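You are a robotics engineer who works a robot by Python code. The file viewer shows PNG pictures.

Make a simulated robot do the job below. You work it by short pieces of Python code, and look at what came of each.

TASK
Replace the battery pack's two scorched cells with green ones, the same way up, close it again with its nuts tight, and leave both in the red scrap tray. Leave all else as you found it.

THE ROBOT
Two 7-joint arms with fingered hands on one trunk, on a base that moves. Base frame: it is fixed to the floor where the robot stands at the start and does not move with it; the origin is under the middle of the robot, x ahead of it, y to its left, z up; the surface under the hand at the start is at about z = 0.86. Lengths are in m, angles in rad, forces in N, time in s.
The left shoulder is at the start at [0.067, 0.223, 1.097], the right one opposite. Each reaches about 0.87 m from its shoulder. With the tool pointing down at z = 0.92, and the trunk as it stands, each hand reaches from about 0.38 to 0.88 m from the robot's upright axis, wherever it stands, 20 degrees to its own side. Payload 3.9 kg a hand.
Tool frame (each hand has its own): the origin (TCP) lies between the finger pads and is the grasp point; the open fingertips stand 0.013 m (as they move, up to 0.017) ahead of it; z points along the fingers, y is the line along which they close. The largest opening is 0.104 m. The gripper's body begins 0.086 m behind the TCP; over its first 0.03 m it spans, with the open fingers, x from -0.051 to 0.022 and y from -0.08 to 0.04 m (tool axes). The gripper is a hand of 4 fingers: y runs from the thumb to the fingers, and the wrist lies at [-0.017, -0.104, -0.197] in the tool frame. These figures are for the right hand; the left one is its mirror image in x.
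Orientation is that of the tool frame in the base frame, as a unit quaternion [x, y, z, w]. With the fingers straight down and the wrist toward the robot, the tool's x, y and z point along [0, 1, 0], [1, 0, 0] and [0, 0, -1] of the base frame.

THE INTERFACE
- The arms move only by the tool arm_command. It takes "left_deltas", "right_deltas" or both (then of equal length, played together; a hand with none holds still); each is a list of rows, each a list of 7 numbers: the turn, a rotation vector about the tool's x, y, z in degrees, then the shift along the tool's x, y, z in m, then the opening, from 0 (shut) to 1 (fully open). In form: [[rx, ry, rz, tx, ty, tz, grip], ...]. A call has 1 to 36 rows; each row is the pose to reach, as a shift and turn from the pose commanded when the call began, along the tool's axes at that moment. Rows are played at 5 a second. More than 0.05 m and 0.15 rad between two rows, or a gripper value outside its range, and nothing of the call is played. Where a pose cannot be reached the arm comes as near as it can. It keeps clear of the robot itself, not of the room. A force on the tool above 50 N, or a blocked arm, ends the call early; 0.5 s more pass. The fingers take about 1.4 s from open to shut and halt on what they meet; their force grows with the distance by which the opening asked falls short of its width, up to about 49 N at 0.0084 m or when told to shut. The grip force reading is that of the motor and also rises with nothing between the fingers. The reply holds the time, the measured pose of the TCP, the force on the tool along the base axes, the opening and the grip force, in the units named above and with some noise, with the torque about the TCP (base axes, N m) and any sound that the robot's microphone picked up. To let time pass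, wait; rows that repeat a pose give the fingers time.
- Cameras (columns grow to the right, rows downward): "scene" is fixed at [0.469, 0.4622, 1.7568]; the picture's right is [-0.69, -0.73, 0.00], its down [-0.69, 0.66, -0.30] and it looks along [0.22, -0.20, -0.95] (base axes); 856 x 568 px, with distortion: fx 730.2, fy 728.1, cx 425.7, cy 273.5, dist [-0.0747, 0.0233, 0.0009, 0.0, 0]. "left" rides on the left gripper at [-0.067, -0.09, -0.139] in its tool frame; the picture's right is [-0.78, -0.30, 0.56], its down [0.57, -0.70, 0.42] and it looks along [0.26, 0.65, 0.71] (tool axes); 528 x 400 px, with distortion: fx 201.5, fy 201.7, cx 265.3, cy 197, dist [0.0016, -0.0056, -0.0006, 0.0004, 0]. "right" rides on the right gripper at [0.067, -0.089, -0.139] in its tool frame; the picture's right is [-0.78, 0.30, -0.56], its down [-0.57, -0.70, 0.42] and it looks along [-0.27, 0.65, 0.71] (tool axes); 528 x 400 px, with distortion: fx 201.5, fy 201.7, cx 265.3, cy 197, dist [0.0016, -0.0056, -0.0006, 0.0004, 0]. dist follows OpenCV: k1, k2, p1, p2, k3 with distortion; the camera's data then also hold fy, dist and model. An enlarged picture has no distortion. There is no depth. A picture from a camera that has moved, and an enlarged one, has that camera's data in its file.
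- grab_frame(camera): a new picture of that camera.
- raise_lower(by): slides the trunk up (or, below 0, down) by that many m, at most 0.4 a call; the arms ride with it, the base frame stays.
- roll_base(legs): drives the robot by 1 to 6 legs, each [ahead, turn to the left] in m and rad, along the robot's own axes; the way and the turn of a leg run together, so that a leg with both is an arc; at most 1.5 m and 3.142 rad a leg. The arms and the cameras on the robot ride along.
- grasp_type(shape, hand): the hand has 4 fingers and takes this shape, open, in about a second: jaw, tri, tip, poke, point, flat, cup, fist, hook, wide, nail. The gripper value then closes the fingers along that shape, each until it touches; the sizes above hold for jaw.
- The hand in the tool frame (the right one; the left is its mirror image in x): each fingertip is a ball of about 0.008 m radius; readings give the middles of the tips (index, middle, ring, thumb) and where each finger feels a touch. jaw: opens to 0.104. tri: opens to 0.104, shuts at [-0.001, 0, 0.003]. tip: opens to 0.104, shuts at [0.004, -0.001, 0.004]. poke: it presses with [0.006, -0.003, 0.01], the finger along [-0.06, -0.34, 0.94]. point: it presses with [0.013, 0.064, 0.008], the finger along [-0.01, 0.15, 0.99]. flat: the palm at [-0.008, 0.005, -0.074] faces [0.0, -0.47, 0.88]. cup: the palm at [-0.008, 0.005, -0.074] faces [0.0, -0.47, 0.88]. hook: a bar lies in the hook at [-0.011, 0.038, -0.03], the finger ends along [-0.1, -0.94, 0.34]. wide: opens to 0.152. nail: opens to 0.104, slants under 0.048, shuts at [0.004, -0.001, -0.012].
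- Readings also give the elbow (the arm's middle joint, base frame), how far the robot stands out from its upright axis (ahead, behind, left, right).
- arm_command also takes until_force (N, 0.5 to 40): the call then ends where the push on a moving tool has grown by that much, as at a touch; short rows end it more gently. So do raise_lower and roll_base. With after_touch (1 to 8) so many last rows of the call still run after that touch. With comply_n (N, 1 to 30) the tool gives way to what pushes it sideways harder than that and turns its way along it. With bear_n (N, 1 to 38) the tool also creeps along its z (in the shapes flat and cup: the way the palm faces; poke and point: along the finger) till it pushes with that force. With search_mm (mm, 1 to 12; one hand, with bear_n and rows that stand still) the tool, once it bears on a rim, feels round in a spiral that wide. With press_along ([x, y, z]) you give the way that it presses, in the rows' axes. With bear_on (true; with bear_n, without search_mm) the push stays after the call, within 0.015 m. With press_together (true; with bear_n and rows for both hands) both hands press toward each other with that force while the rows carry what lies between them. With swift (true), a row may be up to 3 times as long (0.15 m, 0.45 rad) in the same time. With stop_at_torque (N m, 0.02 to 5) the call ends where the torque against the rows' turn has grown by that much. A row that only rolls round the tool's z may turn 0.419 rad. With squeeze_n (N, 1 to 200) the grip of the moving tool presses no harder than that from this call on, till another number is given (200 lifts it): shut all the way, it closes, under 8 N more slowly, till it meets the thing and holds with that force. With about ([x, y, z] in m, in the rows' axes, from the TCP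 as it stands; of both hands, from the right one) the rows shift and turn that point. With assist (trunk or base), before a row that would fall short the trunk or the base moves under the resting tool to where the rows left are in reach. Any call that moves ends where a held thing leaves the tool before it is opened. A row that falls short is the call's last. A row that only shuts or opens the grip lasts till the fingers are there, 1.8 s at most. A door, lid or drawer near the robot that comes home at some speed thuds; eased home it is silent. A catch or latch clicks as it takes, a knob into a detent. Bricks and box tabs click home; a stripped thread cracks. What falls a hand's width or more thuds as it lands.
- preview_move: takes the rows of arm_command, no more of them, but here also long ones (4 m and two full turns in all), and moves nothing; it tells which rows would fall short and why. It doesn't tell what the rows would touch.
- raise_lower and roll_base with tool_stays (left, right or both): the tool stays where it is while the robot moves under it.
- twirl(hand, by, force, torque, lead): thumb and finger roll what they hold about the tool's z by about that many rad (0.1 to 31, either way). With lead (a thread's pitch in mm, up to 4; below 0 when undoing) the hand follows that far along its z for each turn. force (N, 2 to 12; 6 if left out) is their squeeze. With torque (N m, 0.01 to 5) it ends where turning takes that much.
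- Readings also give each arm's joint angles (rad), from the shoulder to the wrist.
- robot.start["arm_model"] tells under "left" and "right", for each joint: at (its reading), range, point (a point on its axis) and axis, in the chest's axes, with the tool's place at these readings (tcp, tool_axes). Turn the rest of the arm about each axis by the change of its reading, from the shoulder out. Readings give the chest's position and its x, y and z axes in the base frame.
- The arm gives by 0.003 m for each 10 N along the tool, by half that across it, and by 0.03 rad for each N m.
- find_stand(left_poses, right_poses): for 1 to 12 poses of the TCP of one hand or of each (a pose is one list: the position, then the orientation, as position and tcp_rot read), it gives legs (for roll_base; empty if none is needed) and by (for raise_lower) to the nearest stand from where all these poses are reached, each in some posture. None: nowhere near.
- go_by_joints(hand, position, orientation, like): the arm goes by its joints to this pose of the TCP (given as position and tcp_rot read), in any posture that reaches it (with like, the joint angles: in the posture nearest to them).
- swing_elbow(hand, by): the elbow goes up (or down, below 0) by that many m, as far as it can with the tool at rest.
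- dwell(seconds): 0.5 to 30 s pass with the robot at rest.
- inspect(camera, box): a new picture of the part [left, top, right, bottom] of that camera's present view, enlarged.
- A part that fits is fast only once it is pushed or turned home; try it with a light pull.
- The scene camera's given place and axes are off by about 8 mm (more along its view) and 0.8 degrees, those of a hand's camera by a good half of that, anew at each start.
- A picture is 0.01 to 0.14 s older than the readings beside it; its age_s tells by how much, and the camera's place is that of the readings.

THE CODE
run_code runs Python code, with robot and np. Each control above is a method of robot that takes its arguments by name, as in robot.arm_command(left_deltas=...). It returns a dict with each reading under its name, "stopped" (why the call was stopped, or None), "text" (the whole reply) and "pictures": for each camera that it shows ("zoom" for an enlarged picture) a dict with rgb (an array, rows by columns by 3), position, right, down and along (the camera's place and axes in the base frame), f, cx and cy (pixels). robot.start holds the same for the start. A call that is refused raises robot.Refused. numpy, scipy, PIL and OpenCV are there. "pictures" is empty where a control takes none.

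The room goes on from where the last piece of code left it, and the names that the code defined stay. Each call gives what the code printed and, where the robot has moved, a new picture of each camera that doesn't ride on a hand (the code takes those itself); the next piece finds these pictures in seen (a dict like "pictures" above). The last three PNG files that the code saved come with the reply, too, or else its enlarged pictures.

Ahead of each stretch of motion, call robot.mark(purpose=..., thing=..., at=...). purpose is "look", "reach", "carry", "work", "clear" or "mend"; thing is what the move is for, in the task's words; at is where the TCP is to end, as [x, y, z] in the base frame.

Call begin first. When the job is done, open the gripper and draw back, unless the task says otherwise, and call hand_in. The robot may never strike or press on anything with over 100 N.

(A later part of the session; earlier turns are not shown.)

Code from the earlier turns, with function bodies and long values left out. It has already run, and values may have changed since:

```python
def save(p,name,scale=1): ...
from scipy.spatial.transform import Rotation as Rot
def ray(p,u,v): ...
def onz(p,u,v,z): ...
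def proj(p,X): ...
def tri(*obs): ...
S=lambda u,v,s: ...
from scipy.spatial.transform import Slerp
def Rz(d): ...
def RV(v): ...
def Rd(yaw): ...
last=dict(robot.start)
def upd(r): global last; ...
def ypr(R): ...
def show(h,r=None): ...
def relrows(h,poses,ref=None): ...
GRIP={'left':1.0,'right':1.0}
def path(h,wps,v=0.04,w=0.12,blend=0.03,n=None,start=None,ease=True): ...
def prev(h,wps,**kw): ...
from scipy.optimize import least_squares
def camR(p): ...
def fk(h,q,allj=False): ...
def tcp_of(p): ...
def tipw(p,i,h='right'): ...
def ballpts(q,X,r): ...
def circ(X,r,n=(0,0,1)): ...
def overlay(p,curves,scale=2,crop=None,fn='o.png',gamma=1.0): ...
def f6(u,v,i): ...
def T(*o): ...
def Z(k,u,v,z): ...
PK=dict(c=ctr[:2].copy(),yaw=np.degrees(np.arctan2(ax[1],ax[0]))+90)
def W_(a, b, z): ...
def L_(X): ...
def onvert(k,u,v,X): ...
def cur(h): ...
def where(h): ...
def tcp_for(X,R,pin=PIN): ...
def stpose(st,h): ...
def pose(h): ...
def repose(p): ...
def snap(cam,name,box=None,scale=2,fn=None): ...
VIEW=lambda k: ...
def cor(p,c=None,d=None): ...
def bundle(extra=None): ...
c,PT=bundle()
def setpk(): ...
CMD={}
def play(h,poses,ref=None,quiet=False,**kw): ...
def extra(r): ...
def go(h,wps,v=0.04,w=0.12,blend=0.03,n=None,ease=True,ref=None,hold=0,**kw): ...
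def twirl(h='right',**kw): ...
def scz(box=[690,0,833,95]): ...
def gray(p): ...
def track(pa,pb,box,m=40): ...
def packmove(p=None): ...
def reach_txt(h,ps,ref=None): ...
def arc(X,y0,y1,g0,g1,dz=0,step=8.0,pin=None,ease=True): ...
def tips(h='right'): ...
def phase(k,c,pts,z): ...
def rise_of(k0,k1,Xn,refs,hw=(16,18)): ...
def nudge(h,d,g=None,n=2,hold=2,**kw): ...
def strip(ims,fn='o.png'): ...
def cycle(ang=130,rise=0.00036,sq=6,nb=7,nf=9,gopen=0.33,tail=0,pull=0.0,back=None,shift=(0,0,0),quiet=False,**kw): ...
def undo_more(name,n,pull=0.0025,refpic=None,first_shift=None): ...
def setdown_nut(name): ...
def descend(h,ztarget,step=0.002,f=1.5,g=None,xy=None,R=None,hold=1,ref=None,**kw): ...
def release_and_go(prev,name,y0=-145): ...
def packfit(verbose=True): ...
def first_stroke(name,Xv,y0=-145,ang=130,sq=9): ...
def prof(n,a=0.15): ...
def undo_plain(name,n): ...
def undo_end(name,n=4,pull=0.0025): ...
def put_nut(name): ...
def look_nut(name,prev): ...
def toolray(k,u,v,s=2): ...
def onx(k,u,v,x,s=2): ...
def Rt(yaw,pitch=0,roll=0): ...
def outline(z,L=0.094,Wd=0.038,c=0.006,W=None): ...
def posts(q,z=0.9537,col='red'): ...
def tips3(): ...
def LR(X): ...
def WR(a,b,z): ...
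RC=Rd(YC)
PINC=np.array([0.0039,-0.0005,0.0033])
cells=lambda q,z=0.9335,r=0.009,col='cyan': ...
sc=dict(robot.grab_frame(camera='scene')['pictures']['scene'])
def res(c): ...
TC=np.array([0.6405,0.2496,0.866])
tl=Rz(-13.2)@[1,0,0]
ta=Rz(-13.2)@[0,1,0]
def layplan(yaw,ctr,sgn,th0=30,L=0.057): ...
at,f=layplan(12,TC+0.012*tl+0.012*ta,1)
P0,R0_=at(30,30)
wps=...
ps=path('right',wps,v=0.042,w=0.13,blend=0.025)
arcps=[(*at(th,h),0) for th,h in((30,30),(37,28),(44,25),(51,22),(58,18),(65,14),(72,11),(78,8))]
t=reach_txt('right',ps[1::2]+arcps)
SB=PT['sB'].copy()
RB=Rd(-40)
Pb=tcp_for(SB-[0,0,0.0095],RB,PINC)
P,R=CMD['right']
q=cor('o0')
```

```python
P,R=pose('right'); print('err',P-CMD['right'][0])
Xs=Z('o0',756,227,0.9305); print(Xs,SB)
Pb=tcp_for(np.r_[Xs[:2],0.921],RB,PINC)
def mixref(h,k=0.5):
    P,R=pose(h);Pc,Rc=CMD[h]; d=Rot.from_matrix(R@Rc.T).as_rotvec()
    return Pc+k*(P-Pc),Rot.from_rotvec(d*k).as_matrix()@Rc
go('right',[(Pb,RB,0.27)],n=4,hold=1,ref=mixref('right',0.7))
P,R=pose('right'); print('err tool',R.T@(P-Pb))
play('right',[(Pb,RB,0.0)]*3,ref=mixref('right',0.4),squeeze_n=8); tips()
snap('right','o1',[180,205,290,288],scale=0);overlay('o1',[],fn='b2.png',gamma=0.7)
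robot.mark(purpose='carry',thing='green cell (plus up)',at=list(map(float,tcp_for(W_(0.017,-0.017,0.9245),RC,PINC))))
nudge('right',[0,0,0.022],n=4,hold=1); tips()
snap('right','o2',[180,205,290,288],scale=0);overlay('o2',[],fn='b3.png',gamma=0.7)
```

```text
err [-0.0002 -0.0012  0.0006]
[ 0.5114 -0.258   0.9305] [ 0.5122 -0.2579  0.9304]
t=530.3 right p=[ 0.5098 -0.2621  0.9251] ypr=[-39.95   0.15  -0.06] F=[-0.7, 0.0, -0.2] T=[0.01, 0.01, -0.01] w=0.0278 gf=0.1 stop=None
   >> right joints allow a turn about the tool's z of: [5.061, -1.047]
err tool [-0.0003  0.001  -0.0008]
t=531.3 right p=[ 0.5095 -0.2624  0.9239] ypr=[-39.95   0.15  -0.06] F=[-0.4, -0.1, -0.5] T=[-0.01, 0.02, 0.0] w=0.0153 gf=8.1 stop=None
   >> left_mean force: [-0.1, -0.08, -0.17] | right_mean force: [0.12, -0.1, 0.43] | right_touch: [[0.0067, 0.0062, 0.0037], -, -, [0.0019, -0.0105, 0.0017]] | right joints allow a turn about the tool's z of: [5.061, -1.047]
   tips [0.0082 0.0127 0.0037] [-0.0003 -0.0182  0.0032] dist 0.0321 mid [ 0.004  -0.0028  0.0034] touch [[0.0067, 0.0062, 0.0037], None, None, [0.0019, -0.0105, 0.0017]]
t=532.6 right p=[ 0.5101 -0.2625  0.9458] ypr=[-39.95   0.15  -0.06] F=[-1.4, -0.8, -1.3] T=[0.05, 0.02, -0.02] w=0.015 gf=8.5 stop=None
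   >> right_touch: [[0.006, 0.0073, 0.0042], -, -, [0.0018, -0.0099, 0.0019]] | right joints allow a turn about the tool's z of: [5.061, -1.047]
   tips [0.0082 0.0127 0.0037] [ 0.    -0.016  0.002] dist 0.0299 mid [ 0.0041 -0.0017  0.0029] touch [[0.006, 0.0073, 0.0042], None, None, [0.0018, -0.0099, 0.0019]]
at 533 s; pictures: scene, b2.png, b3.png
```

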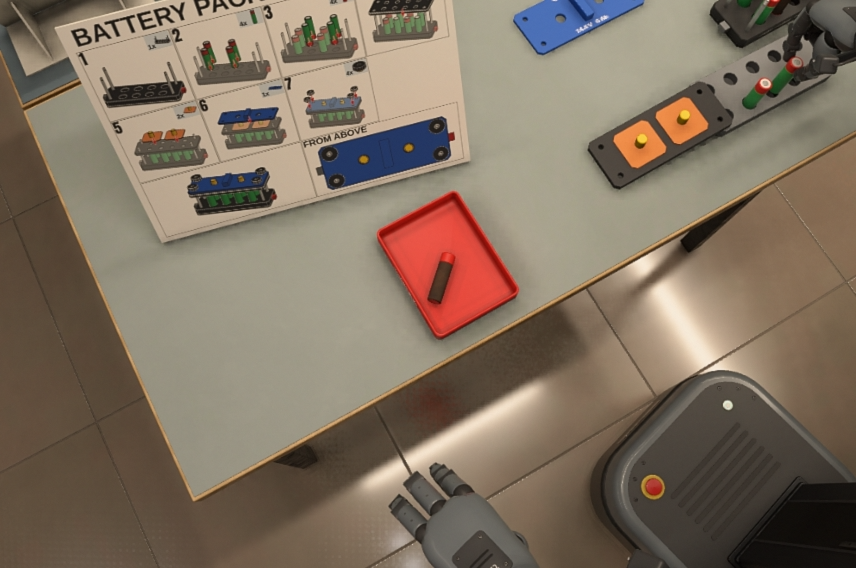

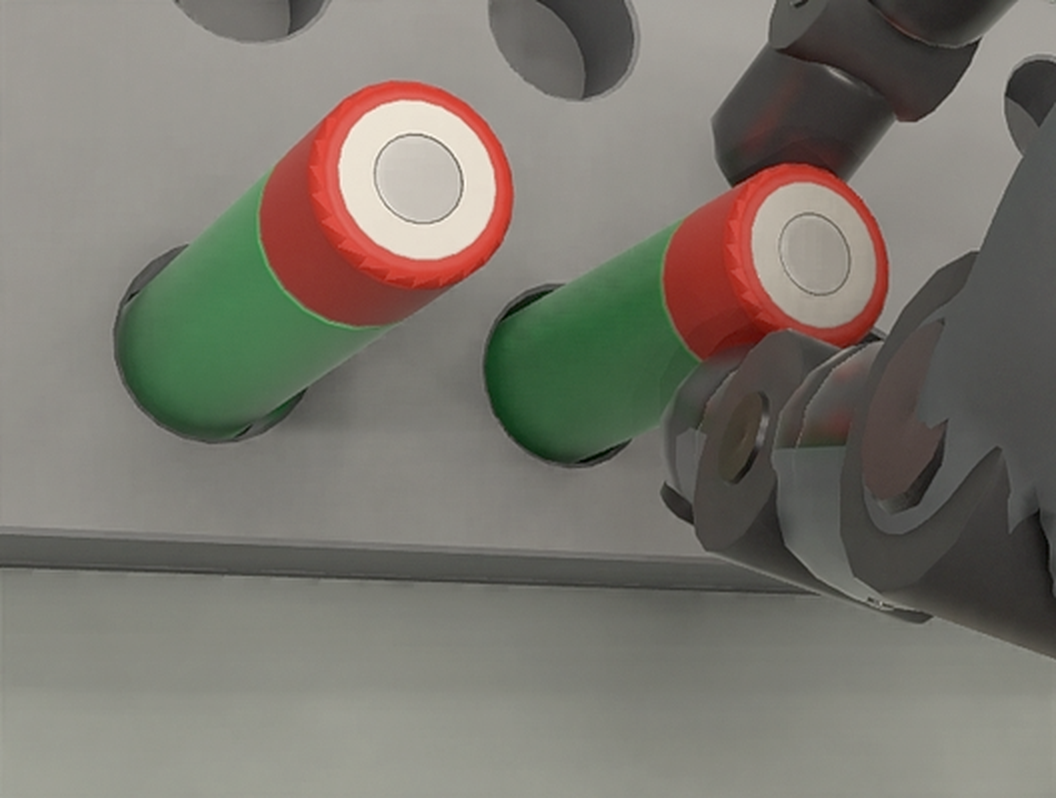

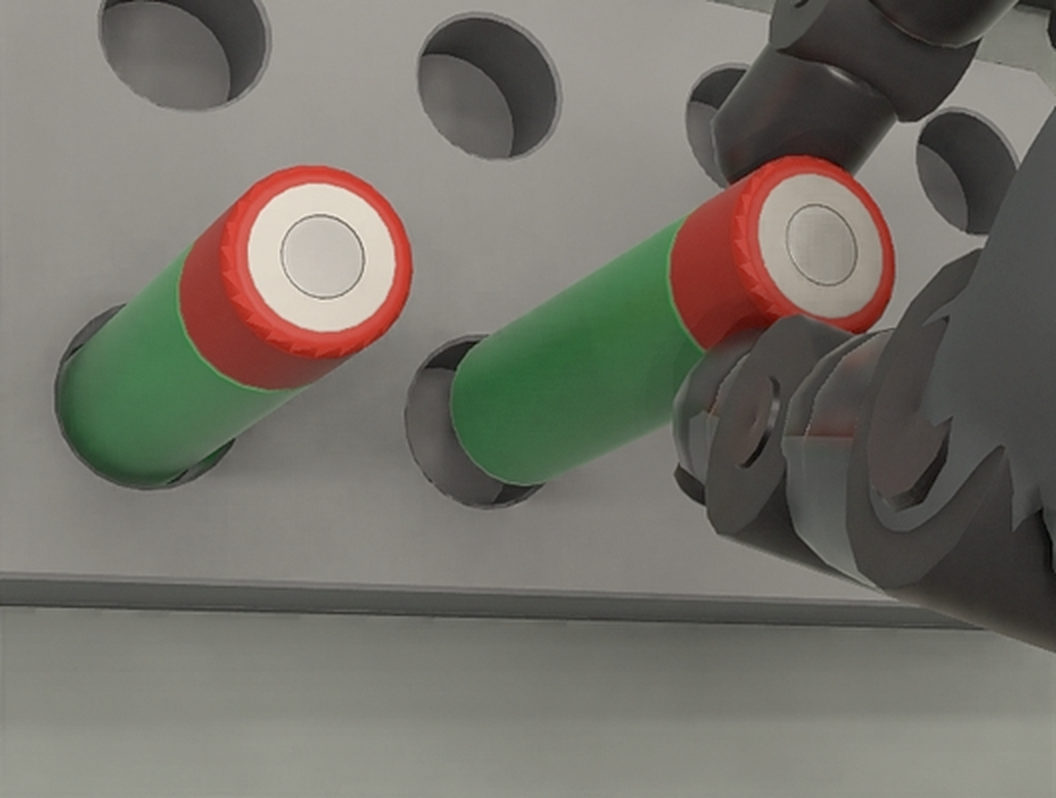

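```python
def incam(k):
    q=cor(k);P,R=tcp_of(q['raw']);t=dict(q);t['position']=R.T@(q['position']-P)
    for n in('right','down','along'): t[n]=R.T@q[n]
    return t
def fitcell(k,top,rim,side,pin,ztop=None,r=0.0091,L=0.065,s=2,d0=(0,0),sd=0.0007):
    t=incam(k); o=t['position']
    def res(x):
        T_=x[:3];d=np.array([x[3],x[4],1]);d/=np.linalg.norm(d);out=[]
        if top is not None: out+=list((proj(t,T_)[0]-S(*top,s))/t['f']/0.001)
        for u,v in rim:
            _,dd=ray(t,*S(u,v,s));B=T_+d*(L-0.0006);X=o+dd*((B-o)@d)/(dd@d);out.append((np.linalg.norm(X-B)-r+0.0001)/0.0003)
        for u,v in side:
            _,dd=ray(t,*S(u,v,s));n=np.cross(dd,d);n/=np.linalg.norm(n);out.append((abs((T_-o)@n)-r)/0.0002)
        e=pin-T_;e=e-(e@d)*d;out+=list(e/sd)
        if ztop is not None: out.append((T_[2]-ztop)/0.001)
        return np.array(out)
    s_=least_squares(res,[pin[0],pin[1],-0.007,*d0],x_scale=[1e-3]*3+[1e-2]*2);x=s_.x;d=np.array([x[3],x[4],1]);d/=np.linalg.norm(d)
    print('  top',x[:3],'tilt deg',np.round(np.degrees(x[3:]),2),'bottom',x[:3]+d*L,'res',np.round(s_.fun,1)); return x[:3],d
def pinch_now(h='right'):
    t=np.array(last[h+'_fingertips']);m=(t[0]+t[3])/2;tc=last.get(h+'_touch')
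    if tc and tc[0] and tc[3]: m=(m+(np.array(tc[0])+tc[3])/2)/2
    return m
Tc,dc=fitcell('o2',(822,245),[(452,403),(460,447),(485,474),(520,485)],[(480,350),(600,273),(680,219),(560,475),(660,429)],pinch_now(),ztop=-0.0066)
def cellpose(Tc,dc,yaw,bottom):
    R=Rd(yaw); d=R@dc; ax=np.cross(d,[0,0,-1]); R=Rot.from_rotvec(ax/max(np.linalg.norm(ax),1e-9)*np.arcsin(np.linalg.norm(ax))).as_matrix()@R
    return np.array(bottom)-R@(Tc+dc*0.065),R
YC=PK['yaw']-42-13
Pi,Ri=cellpose(Tc,dc,YC,W_(0.017,-0.017,0.8825+0.006)); print(Pi,ypr(Ri))
P,R=CMD['right']
wps=[(P+[0,0,0.018],R,0),(np.r_[W_(0.012,-0.07,0)[:2],0.968],Ri,0),(np.r_[Pi[:2],0.962],Ri,0),(Pi,Ri,0)]
go('right',wps,v=0.025,blend=0.012,hold=2,ref=mixref('right')); tips(); P,R=pose('right'); print('err',P-Pi); packfit()
snap('right','o3',[150,185,290,291],scale=0);q=cor('o3')
def heldcurves(q,Tc,dc,col='yellow'):
    P,R=tcp_of(q['raw']);return [(q,circ(P+R@(Tc+dc*l),0.0091,R@dc),col) for l in(0,0.065)]
overlay('o3',posts(q)+cells(q,0.934,0.0068)+cells(q,0.8825,0.0098,'magenta')+heldcurves(q,Tc,dc),fn='b3.png',gamma=0.7)
```

```text
top [ 0.0036 -0.0016 -0.0053] tilt deg [-0.43  0.11] bottom [ 0.0031 -0.0015  0.0597] res [-0.1 -0.1 -0.   1.   0.3 -0.8 -2.4 -1.6 -0.  -2.3 -1.3  0.7  0.1  0.   1.3]
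[ 0.5822 -0.4061  0.9482] [-67.1667   0.1066   0.4314]
t=535.5 right p=[ 0.5827 -0.4067  0.9488] ypr=[-67.4    0.02   0.47] F=[0.4, -1.0, -0.7] T=[0.0, -0.01, -0.04] w=0.015 gf=8.1 stop=None
   >> left_mean force: [-0.23, 0.01, -0.08] | right_mean force: [-0.18, 0.01, -0.38] | right_touch: [[0.006, 0.007, 0.0034], -, -, [0.0018, -0.0097, 0.0016]] | right joints allow a turn about the tool's z of: [1.92, -1.047]
   tips [0.0082 0.0127 0.0037] [ 0.    -0.016  0.002] dist 0.0299 mid [ 0.0041 -0.0017  0.0029] touch [[0.006, 0.007, 0.0034], None, None, [0.0018, -0.0097, 0.0016]]
err [ 0.0005 -0.0006  0.0006]
  pack shift mm [2.08 0.05] turn 0.78 n 5 err 0.09
at 536 s; pictures: scene, b3.png
```

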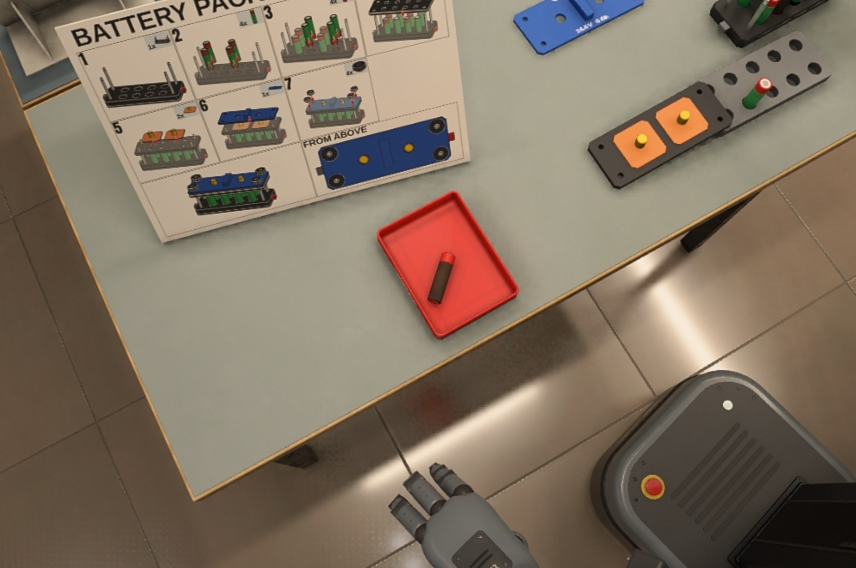

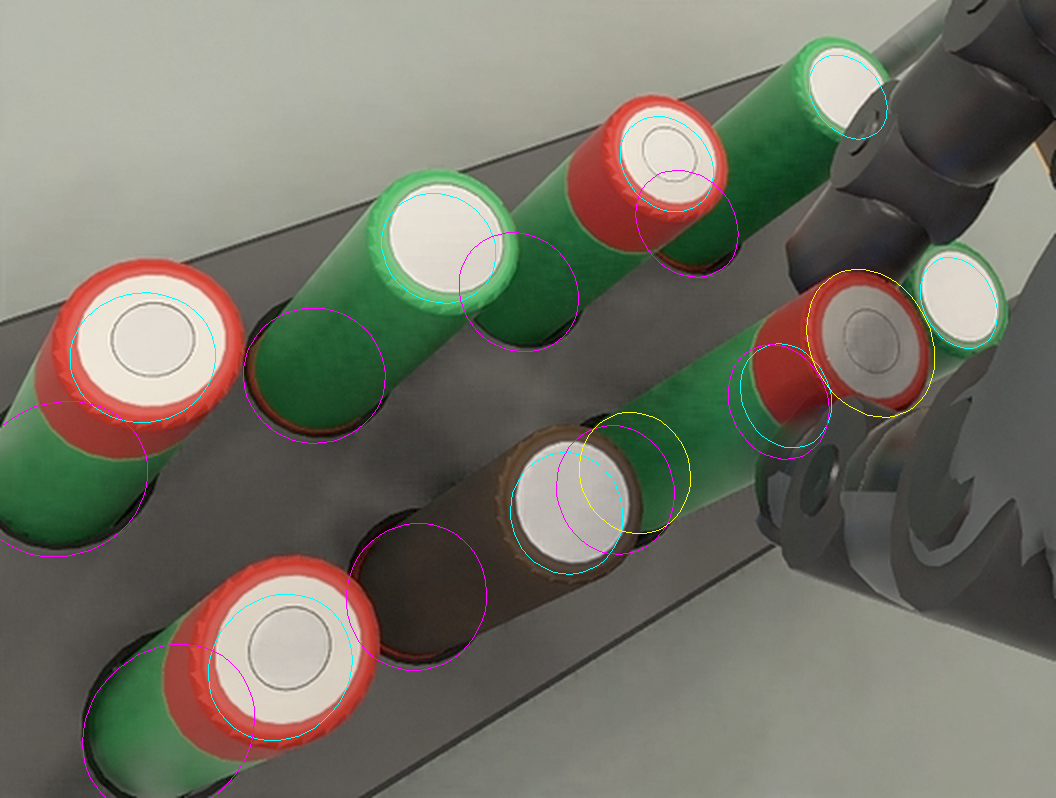

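```python
def localfit(k,obs,s=2,zsd=0.002,yaw=False):
    """obs: (world point, u, v). Gives the offset of the things as seen from this picture."""
    q=cor(k); c=np.mean([o[0] for o in obs],0)
    def res(x):
        Rr=Rz(np.degrees(x[3])) if yaw else np.eye(3)
        return np.r_[np.ravel([(proj(q,c+Rr@(X-c)+x[:3])[0]-S(u,v,s))/q['f']/0.0012 for X,u,v in obs]),x[2]/zsd,x[3]/0.01]
    r=least_squares(res,np.zeros(4),x_scale=1e-3); print('  offset mm',np.round(r.x[:3]*1000,2),'yaw',round(np.degrees(r.x[3]),2),'rms',round(np.sqrt(np.mean(r.fun**2)),2))
    return (r.x[:3],r.x[3],c) if yaw else r.x[:3]
CT=lambda i,j:W_((-.051,-.017,.017,.051)[i-1],(-.017,.017)[j],0.934)
off=localfit('o3',[(CT(1,1),153,339),(CT(2,1),446,239),(CT(3,1),670,154),(CT(1,0),290,648),(CT(2,0),570,502),(CT(4,0),958,296)])
P,R=pose('right'); bot=P+R@(Tc+dc*0.065); tgt=W_(0.017,-0.017,0.8825)+off; print('bottom',bot,'pocket',tgt)
d=tgt-bot; d[2]=0
Pc,Rc=CMD['right']; zfloor=0.869+off[2]; dz=zfloor-bot[2]; print(d,dz)
ps=[(Pc+d,Rc,0),(Pc+d+[0,0,-0.002],Rc,0)]+[(Pc+d+[0,0,z],Rc,0) for z in np.linspace(-0.004,dz-0.002,9)]
play('right',ps+[ps[-1]],ref=(Pc,Rc),until_force=2.5); tips(); P,R=pose('right'); print('bottom',P+R@(Tc+dc*0.065))
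snap('right','o4',[150,185,290,291],scale=0);overlay('o4',[],fn='b3.png',gamma=0.7); packfit()
```

```text
offset mm [ 0.82 -1.73 -0.91] yaw 0.0 rms 0.97
bottom [ 0.5855 -0.404   0.8891] pocket [ 0.5857 -0.405   0.8816]
[ 0.0002 -0.001   0.    ] -0.021027560326394523
t=538.4 right p=[ 0.5822 -0.4079  0.9289] ypr=[-67.4    0.     0.58] F=[-0.1, -0.7, 0.3] T=[0.02, 0.01, -0.02] w=0.015 gf=8.1 stop=stopped in row 12 (right hand): the force on the tool changed by as much as was asked; the commanded pose now lies on the row's line, as far along as the tool got
   >> right_touch: [[0.0059, 0.0066, 0.0038], -, -, [0.0018, -0.0107, 0.0021]] | right joints allow a turn about the tool's z of: [2.094, -1.047] | stopped in row 12 (right hand): the force on the tool changed by as much as was asked; the commanded pose now lies on the row's line, as far along as the tool got
   tips [0.0082 0.0127 0.0037] [ 0.    -0.016  0.002] dist 0.0299 mid [ 0.0041 -0.0017  0.0029] touch [[0.0059, 0.0066, 0.0038], None, None, [0.0018, -0.0107, 0.0021]]
bottom [ 0.5851 -0.4051  0.8692]
  pack shift mm [2.05 0.07] turn 0.76 n 6 err 0.12
at 538 s; pictures: scene, b3.png
```

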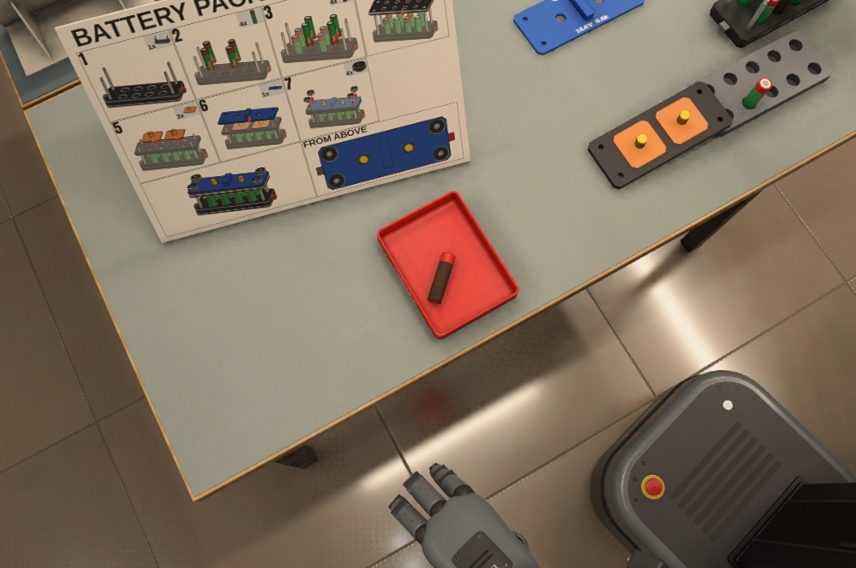

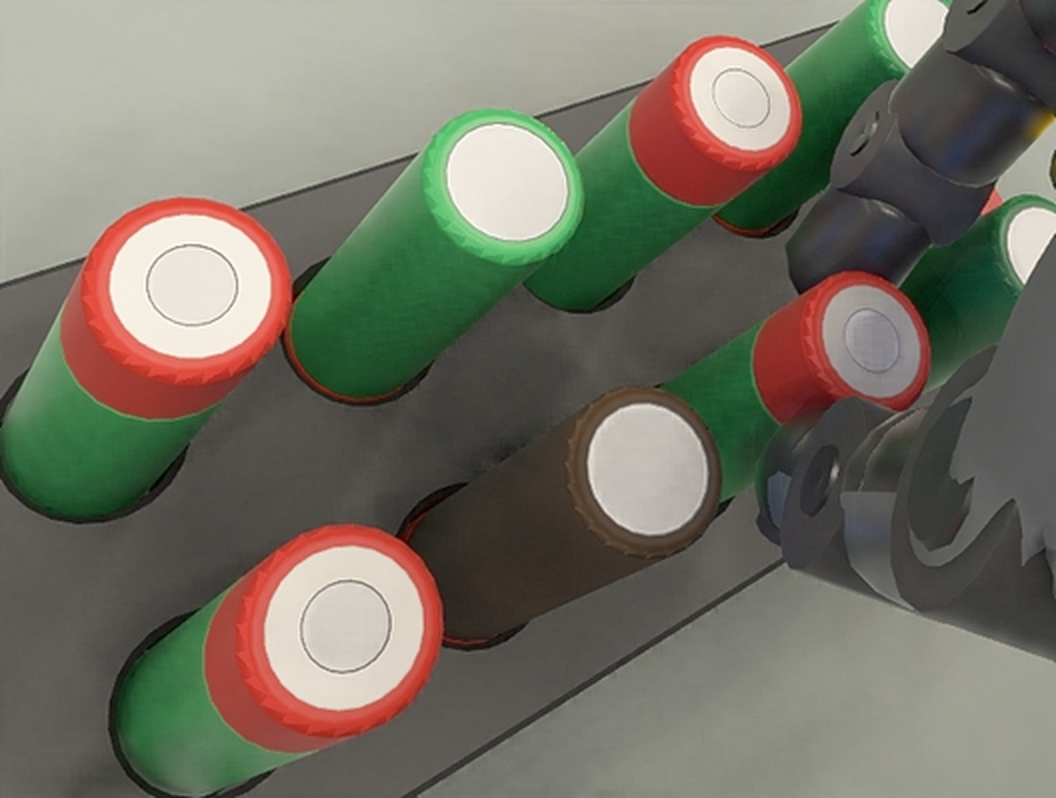

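```python
P,R=pose('right')
robot.mark(purpose='clear',thing='green cell (plus up)',at=list(map(float,P+[0,0,0.025])))
RC=Rd(YC); X2=W_(-0.017,-0.017,0.9245)+[0.0007,-0.0012,0]; Pg=tcp_for(X2,RC,PINC)
play('right',[(P,R,0.26),(P+[0,0,0.008],R,0.26),(P+[0,0,0.02],R,0.27)],ref=(P,R),quiet=True)
robot.mark(purpose='reach',thing='scorched cell, column 2',at=list(map(float,Pg)))
go('right',[(np.r_[(P[:2]+Pg[:2])/2,0.956],RC,0.27),(Pg+[0,0,0.024],RC,0.27)],n=3,hold=1,ref=CMD['right'])
snap('right','p0',[150,185,290,291],scale=0);q=cor('p0');overlay('p0',cells(q,0.934,0.0068),fn='b3.png',gamma=0.7)
```

```text
t=541.5 right p=[ 0.5889 -0.3736  0.9512] ypr=[-67.4   -0.36   0.04] F=[-0.2, -0.3, 0.2] T=[-0.02, -0.02, -0.02] w=0.03 gf=0.0 stop=None
   >> right joints allow a turn about the tool's z of: [1.92, -1.222]
at 542 s; pictures: scene, b3.png
```

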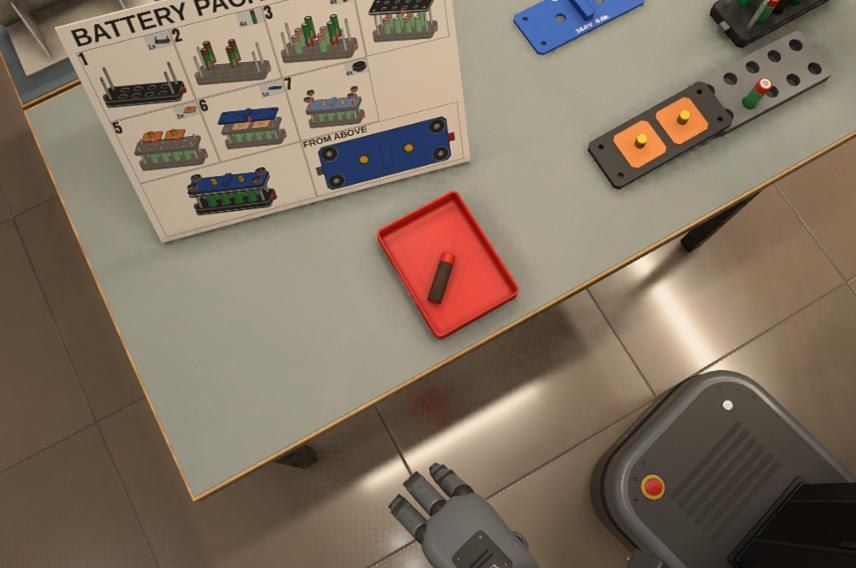

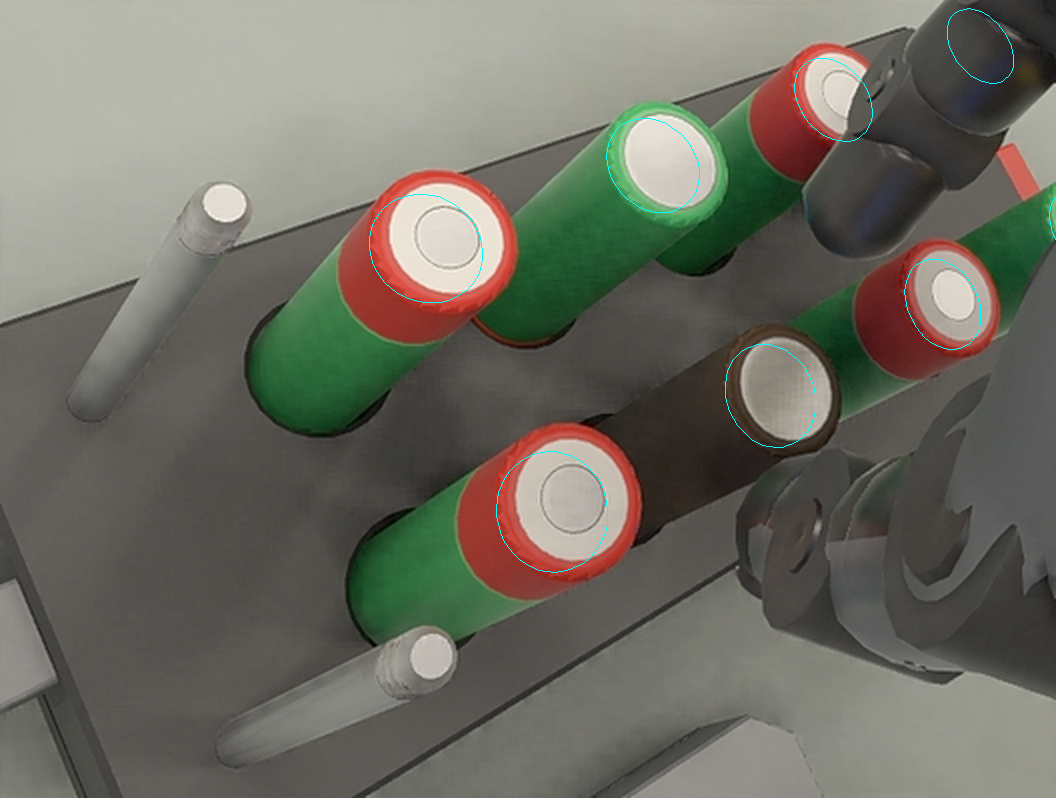

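```python
off=localfit('p0',[(CT(1,1),447,237),(CT(2,1),670,160),(CT(1,0),573,498),(CT(2,0),786,388),(W_(-.08,.024,.9537),225,202),(W_(-.08,-.024,.9537),431,656)])
print('new cell',L_(Z('p0',953,294,0.934+off[2])-off))
Pg=tcp_for(W_(-0.017,-0.017,0.9245)+off,RC,PINC)
P,R=pose('right'); print(Pg-P)
go('right',[(np.r_[Pg[:2],P[2]-0.006],RC,0.27),(Pg,RC,0.27)],n=5,blend=0.002,hold=1,until_force=3)
if not last['stopped']:
    play('right',[(Pg,RC,0.0)]*3,ref=CMD['right'],squeeze_n=8); tips()
    robot.mark(purpose='carry',thing='scorched cell, column 2',at=[0.68,0.24,0.89])
    nudge('right',[0,0,0.022],n=5,hold=1,until_force=4); tips()
    snap('right','p1',[150,185,290,291],scale=0);overlay('p1',[],fn='b3.png',gamma=0.7); packfit()
```

```text
offset mm [-0.41 -2.62 -0.09] yaw 0.0 rms 0.89
new cell [ 0.017  -0.0166  0.934 ]
[-0.0007 -0.001  -0.0235]
t=543.0 right p=[ 0.5884 -0.374   0.9274] ypr=[-66.93   0.16  -0.2 ] F=[0.7, -0.6, 0.4] T=[-0.03, -0.02, -0.01] w=0.03 gf=0.1 stop=None
   >> right joints allow a turn about the tool's z of: [2.094, -1.222]
t=544.7 right p=[ 0.5885 -0.3742  0.9272] ypr=[-66.93   0.16  -0.2 ] F=[-0.3, 0.0, 0.1] T=[-0.03, -0.02, 0.03] w=0.0155 gf=7.8 stop=None
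   >> left_mean force: [0.21, 0.1, 0.23] | right_mean force: [-0.08, 0.0, 0.12] | right_touch: [[0.0065, 0.007, 0.0045], -, -, [0.0015, -0.0097, 0.0018]] | right joints allow a turn about the tool's z of: [2.094, -1.222]
   tips [0.0088 0.0123 0.0046] [-0.0014 -0.0164  0.0017] dist 0.0306 mid [ 0.0037 -0.0021  0.0032] touch [[0.0065, 0.007, 0.0045], None, None, [0.0015, -0.0097, 0.0018]]
t=546.2 right p=[ 0.5887 -0.3748  0.948 ] ypr=[-66.93   0.27  -0.18] F=[0.2, 0.2, -0.2] T=[0.01, 0.0, 0.03] w=0.0154 gf=8.6 stop=None
   >> right_touch: [[0.0063, 0.0079, 0.0042], -, -, [0.001, -0.0111, 0.0016]] | right joints allow a turn about the tool's z of: [1.92, -1.222]
   tips [0.0088 0.0123 0.0046] [-0.001  -0.0173  0.0023] dist 0.0313 mid [ 0.0039 -0.0025  0.0034] touch [[0.0063, 0.0079, 0.0042], None, None, [0.001, -0.0111, 0.0016]]
  pack shift mm [2.11 0.04] turn 0.8 n 4 err 0.08
at 546 s; pictures: scene, b3.png
```

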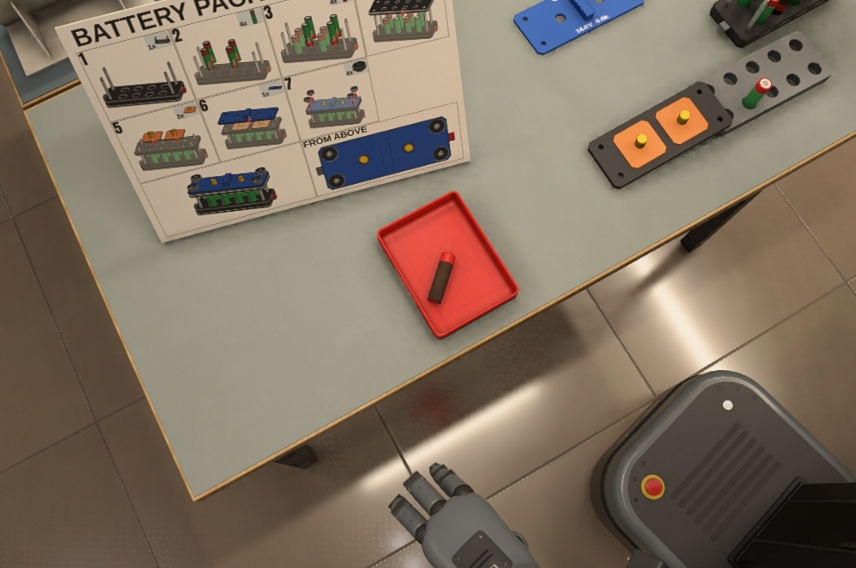

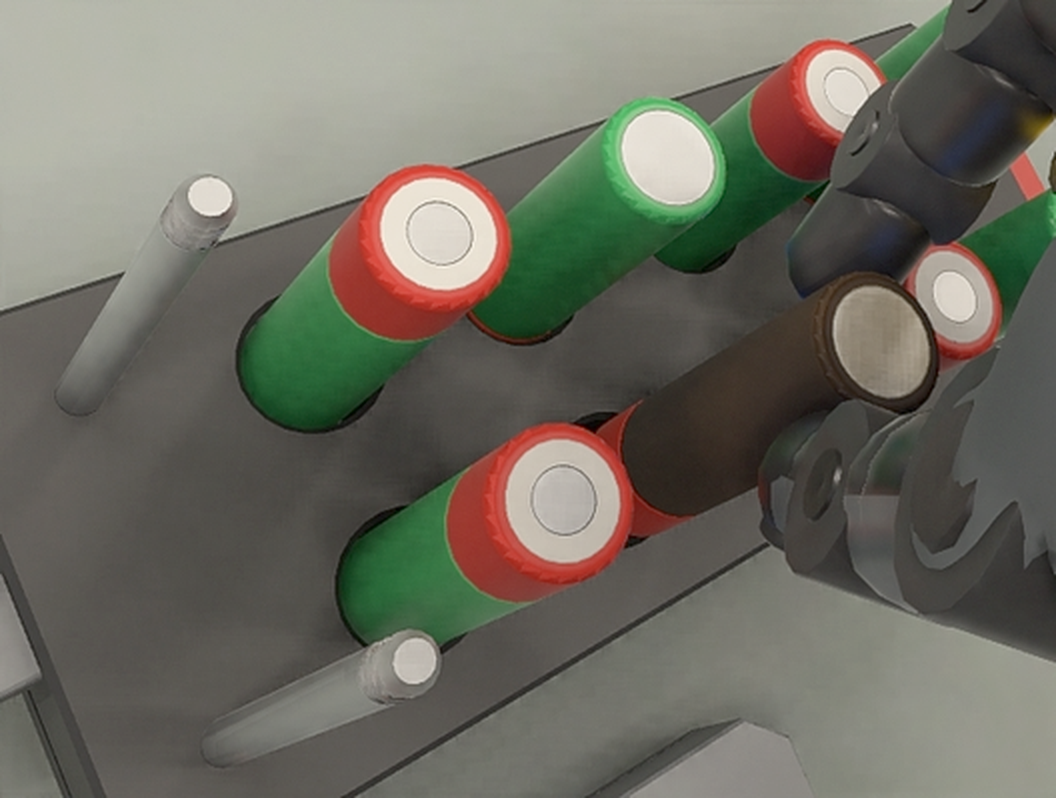

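```python
print(onz(cor(sc),441,278,0.875)-TC, [(onz(cor(sc),441,278,0.875)-TC)@v for v in(tl,ta)])
at,f=layplan(10,TC-0.040*tl-0.010*ta,1,L=0.0565)
P,R=CMD['right']; P0,R0_=at(30,30)
wps=[(P+[0,0,0.02],R,0),(P+[-0.012,0.003,0.082],Rd(-63),0),(np.array([0.57,0.03,1.025]),Rd(-10),0),(P0+[0,-0.01,0.06],R0_,0),(P0+[0,0,0.005],R0_,0)]
ps=path('right',wps,v=0.042,w=0.13,blend=0.025,start=mixref('right'))
arcps=[(*at(th,h),0) for th,h in((30,30),(37,30),(44,29),(51,27),(58,25),(64,23))]
t=reach_txt('right',ps[1::2]+arcps);print(len(ps),t)
if t.startswith('every'):
    play('right',ps,ref=mixref('right')); tips()
    save(scz([350,175,550,350]),'z2.png',0.8)
    if not last['stopped']:
        play('right',arcps,ref=CMD['right'],until_force=6); tips()
        save(scz([350,175,550,350]),'z1.png',1.2)
```

```text
[-0.0064  0.0174  0.009 ] [np.float64(-0.01021635447295927), np.float64(0.015484104897229053)]
23 every row is in reach
t=551.2 right p=[0.5953 0.2569 0.9278] ypr=[11.67  7.06 29.25] F=[0.1, -0.5, -0.1] T=[0.0, 0.0, -0.02] w=0.0143 gf=7.9 stop=None
   >> right_touch: [[0.0064, 0.0079, 0.0036], -, -, [0.002, -0.0089, 0.003]] | right joints allow a turn about the tool's z of: [0.698, -0.524]
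   tips [0.0088 0.0123 0.0046] [ 0.0001 -0.0162  0.0033] dist 0.0298 mid [ 0.0044 -0.0019  0.004 ] touch [[0.0064, 0.0079, 0.0036], None, None, [0.002, -0.0089, 0.003]]
t=553.4 right p=[0.605 0.231 0.902] ypr=[11.23  5.66 22.46] F=[0.7, -0.7, 0.0] T=[0.03, -0.01, 0.02] w=0.0143 gf=8.0 stop=None
   >> right_touch: [[0.0058, 0.0076, 0.0041], -, -, [0.0017, -0.0102, 0.0027]] | right joints allow a turn about the tool's z of: [0.698, -0.524]
   tips [0.0088 0.0123 0.0046] [ 0.0001 -0.0162  0.0033] dist 0.0298 mid [ 0.0044 -0.0019  0.004 ] touch [[0.0058, 0.0076, 0.0041], None, None, [0.0017, -0.0102, 0.0027]]
at 553 s; pictures: scene, z2.png, z1.png
```

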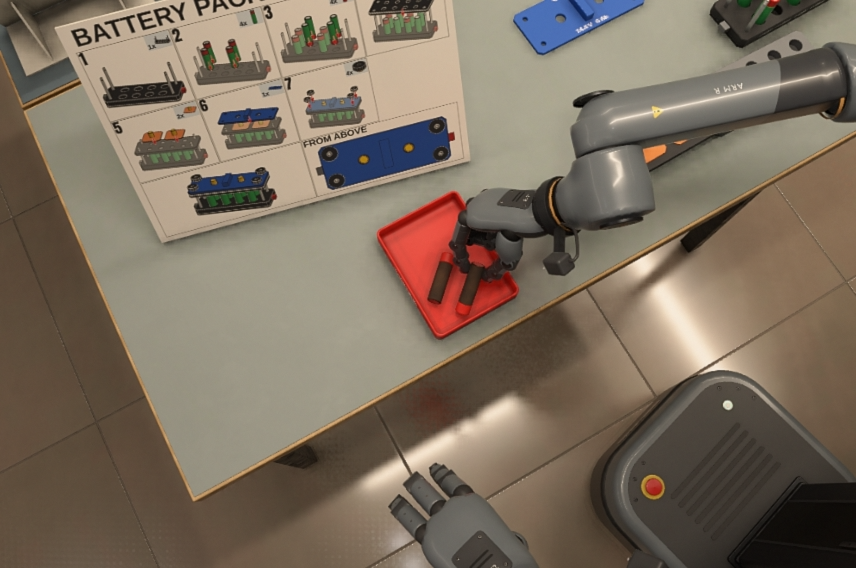

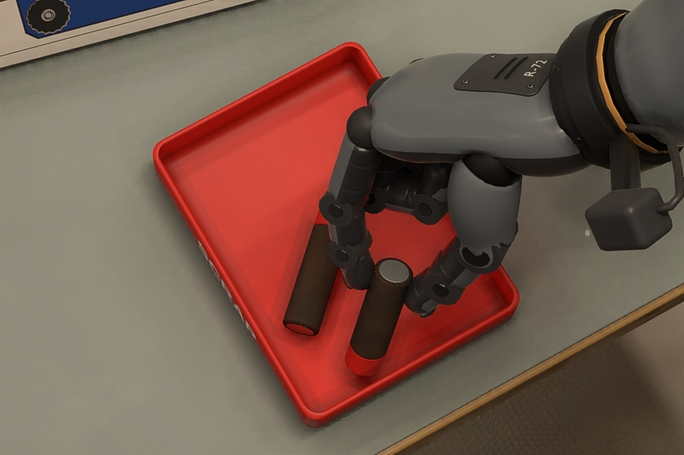

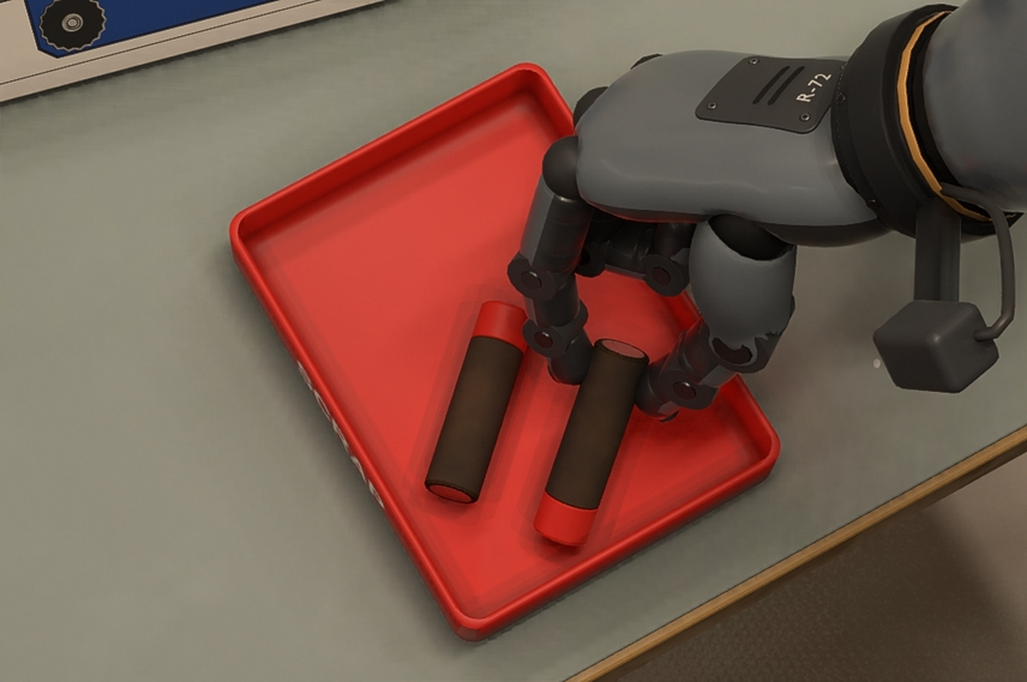

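```python
P,R=CMD['right']
robot.mark(purpose='clear',thing='scorched cell, column 2',at=list(map(float,P+[0,0,0.04])))
play('right',[(P+[0,0,-0.003],R,0.10),(P+[0,0,-0.003],R,0.22),(P+[0,0,-0.002],R,0.3),(P+[0,0,0.01],R,0.32),(P+[0,-0.005,0.04],R,0.32)],ref=(P,R))
save(scz([350,175,550,350]),'z1.png',1.0)
def Rax(z,y):
    z=np.array(z,float);z/=np.linalg.norm(z);y=np.array(y,float);y=y-(y@z)*z;y/=np.linalg.norm(y);return np.stack([np.cross(y,z),y,z],1)
CMD['left']=pose('left')
SA=PT['sA'].copy(); PINCL=PINC*[-1,1,1]
for yw in(-30,-45,-60):
    RA=Rd(yw);Pa=tcp_for(SA-[0,0,0.014],RA,PINCL)
    ps=path('left',[([0.50,0.1,1.02],Rd(yw*0.6),0.4),(Pa+[0,0,0.06],RA,0.3),(Pa,RA,0.3)],v=0.08,w=0.3)
    print(yw,len(ps),reach_txt('left',ps))
```

```text
t=555.5 right p=[0.6062 0.2265 0.9413] ypr=[11.29  5.65 22.28] F=[0.1, -0.1, 0.7] T=[-0.02, -0.01, 0.01] w=0.0345 gf=0.0 stop=None
   >> right joints allow a turn about the tool's z of: [0.873, -0.524]
-30 12 left hand would fall short: row 5, 6, 7, 8, 9, 10, 11, 12 (row 5: the arm would meet the other arm; short by 0.005 m and 0.0 rad; the last pose is in reach with the trunk moved by 0.05 m; with assist the robot looks for a place from which the rows are in reach)
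-45 12 left hand would fall short: row 5, 6, 7, 8, 9, 10, 11, 12 (row 5: the arm would meet the other arm; short by 0.01 m and 0.017 rad; the last pose is in reach with the trunk moved by 0.05 m; with assist the robot looks for a place from which the rows are in reach)
-60 12 left hand would fall short: row 5, 6, 7, 8, 9, 10, 11, 12 (row 5: the arm would meet the other arm; short by 0.015 m and 0.017 rad; the last pose is in reach with the trunk moved by 0.05 m; with assist the robot looks for a place from which the rows are in reach)
at 555 s; pictures: scene, z1.png
```

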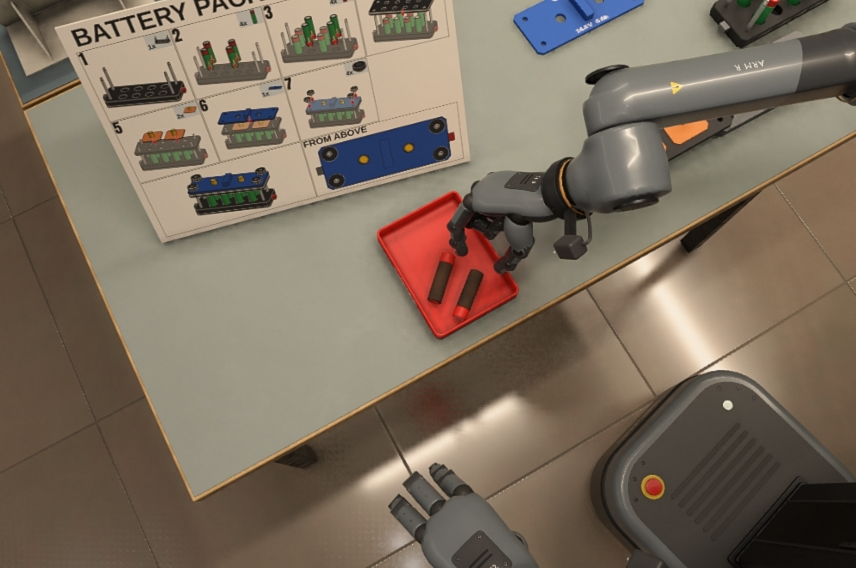

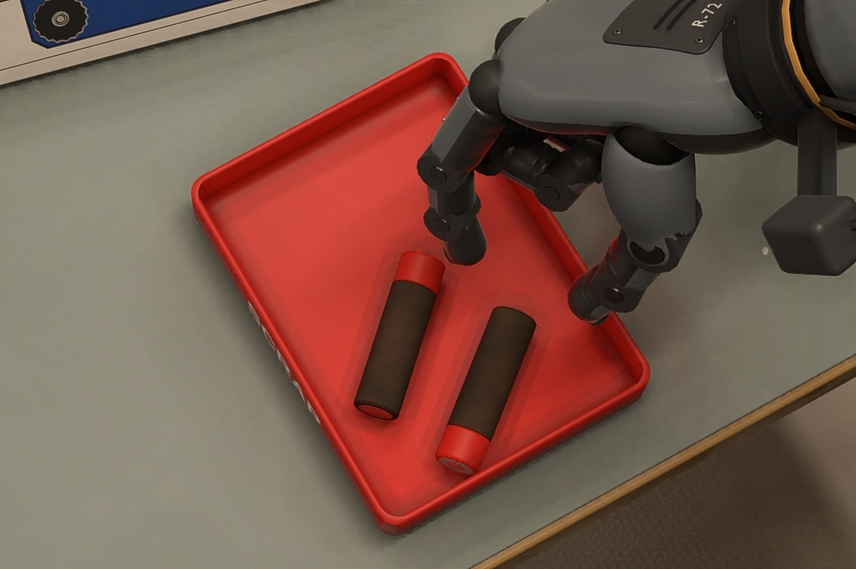

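```python
def prev2(L,Rr):
    n=max(len(L),len(Rr));L=L+[L[-1]]*(n-len(L));Rr=Rr+[Rr[-1]]*(n-len(Rr))
    try: t=robot.preview_move(left_deltas=relrows('left',L),right_deltas=relrows('right',Rr))['text']
    except robot.Refused as e: return str(e)
    return ' || '.join(l[:260] for l in t.split('\n') if 'fingertips' not in l)
H=np.array([0.54,-0.05,1.05])
def seq(yw,phi,H,wait):
    RA=Rd(yw);Pa=tcp_for(SA-[0,0,0.022],RA,PINCL)
    RLh=Rax([0,-1,0],[1,0,0]); RRh=Rax([0,1,0],[np.cos(np.radians(phi)),0,np.sin(np.radians(phi))])
    Pl0,Rl0=pose('left');Pr0,Rr0=pose('right')
    def seg(a,b,n): 
        s=Slerp([0,1],Rot.from_matrix([a[1],b[1]])); return [(a[0]+(b[0]-a[0])*t,s(t).as_matrix(),0.3) for t in np.arange(1,n+1)/n]
    Wt=(np.array(wait),RRh); Rm=(np.array([0.58,-0.05,1.05]),Slerp([0,1],Rot.from_matrix([Rr0,RRh]))(0.5).as_matrix())
    Lm=(np.array([0.47,0.2,1.03]),Rd(yw*.4)); La=(Pa+[0,0,0.07],RA); Lg=(Pa,RA); Lh=(H,RLh); Rh=(H+[0,-0.036,0],RRh)
    Ri=(tcp_for(W_(-0.017,-0.06,0.97),RC,PINC),RC)
    L=seg((Pl0,Rl0),Lm,6)+seg(Lm,La,5)+seg(La,Lg,1)+seg(Lg,La,1)+seg(La,Lh,7)+[(*Lh,0.3)]*2+seg(Lh,(H+[0,0.1,0],RLh),7)
    Rr=seg((Pr0,Rr0),Rm,4)+seg(Rm,Wt,4)+[(*Wt,0.3)]*9+seg(Wt,Rh,5)+seg(Rh,(Rh[0]+[0,-0.05,0],RRh),1)+seg((Rh[0]+[0,-0.05,0],RRh),Ri,6)
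    return L,Rr
for phi in (0,-45,-70,-90):
    print(phi,prev2(*seq(-45,phi,H,[0.55,-0.36,1.08])))
```

```text
0 every row is in reach
-45 every row is in reach
-70 every row is in reach
-90 every row is in reach
at 555 s; pictures: scene
```

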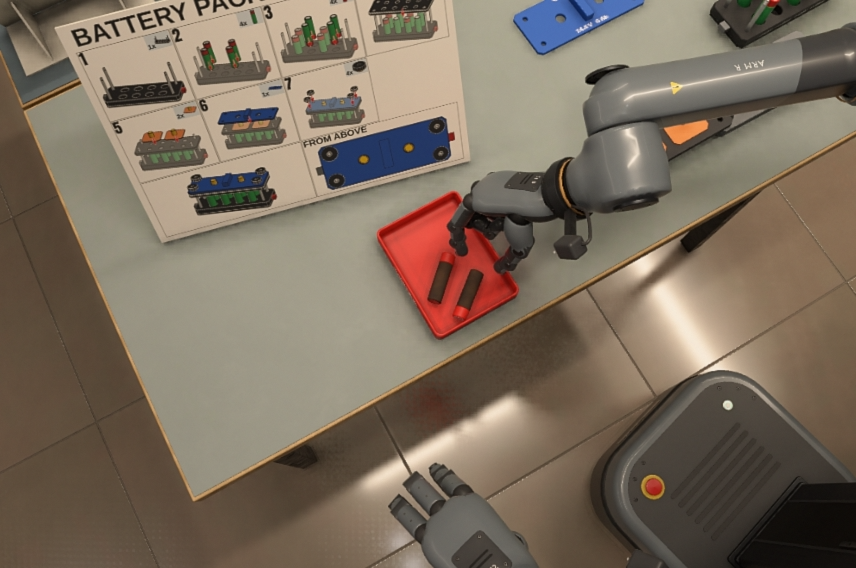

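```python
def play2(L,Rr,refL=None,refR=None,**kw):
    n=max(len(L),len(Rr));L=L+[L[-1]]*(n-len(L));Rr=Rr+[Rr[-1]]*(n-len(Rr))
    r=upd(robot.arm_command(left_deltas=relrows('left',L,refL),right_deltas=relrows('right',Rr,refR),**kw))
    for h,ps in(('left',L),('right',Rr)): GRIP[h]=ps[-1][2];CMD[h]=(np.array(ps[-1][0]),ps[-1][1]);show(h)
    extra(r);return r
YA=-45; RA=Rd(YA); Pa=tcp_for(SA-[0,0,0.021],RA,PINCL)
phi=np.radians(-85); RRh=Rax([0,1,0],[np.cos(phi),0,np.sin(phi)]); RLh=Rax([0,-1,0],[1,0,0])
robot.mark(purpose='reach',thing='green cell (to be flipped)',at=list(map(float,Pa)))
r=upd(robot.grasp_type(shape='tip',hand='left')); GRIP['left']=1.0
P,R=pose('right'); sl=Slerp([0,1],Rot.from_matrix([R,RRh]))
Rr=path('right',[(P+[-0.015,-0.04,0.08],sl(0.12).as_matrix(),0.34),([0.56,-0.12,1.07],sl(0.7).as_matrix(),0.36),([0.55,-0.36,1.08],RRh,0.36)],v=0.042,w=0.13,blend=0.04)
Pl0,Rl0=pose('left')
L=path('left',[([0.45,0.22,1.04],Rd(-15),0.7),([0.50,-0.10,1.02],Rd(-38),0.4),(Pa+[0,0,0.075],RA,0.33)],v=0.042,blend=0.04)
L=[(Pl0,Rl0,1.0)]*4+L+[L[-1]]
t=prev2(L,Rr);print(len(L),len(Rr),t)
if t.startswith('every'):
    play2(L,Rr); print(last['left_fingertips'],last['right_elbow'],last['left_elbow'])
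    snap('left','q0'); snap('right','q0r')
```

```text
26 21 left hand would fall short: row 18, 19, 20, 21, 22, 23, 24, 25, 26 (row 18: joint 1, 2 at its end (1 is at the shoulder); short by 0.035 m and 0.035 rad; the last pose is in reach with the trunk moved by 0.1 m; with assist the robot looks for a place from whic
at 556 s; pictures: scene
```

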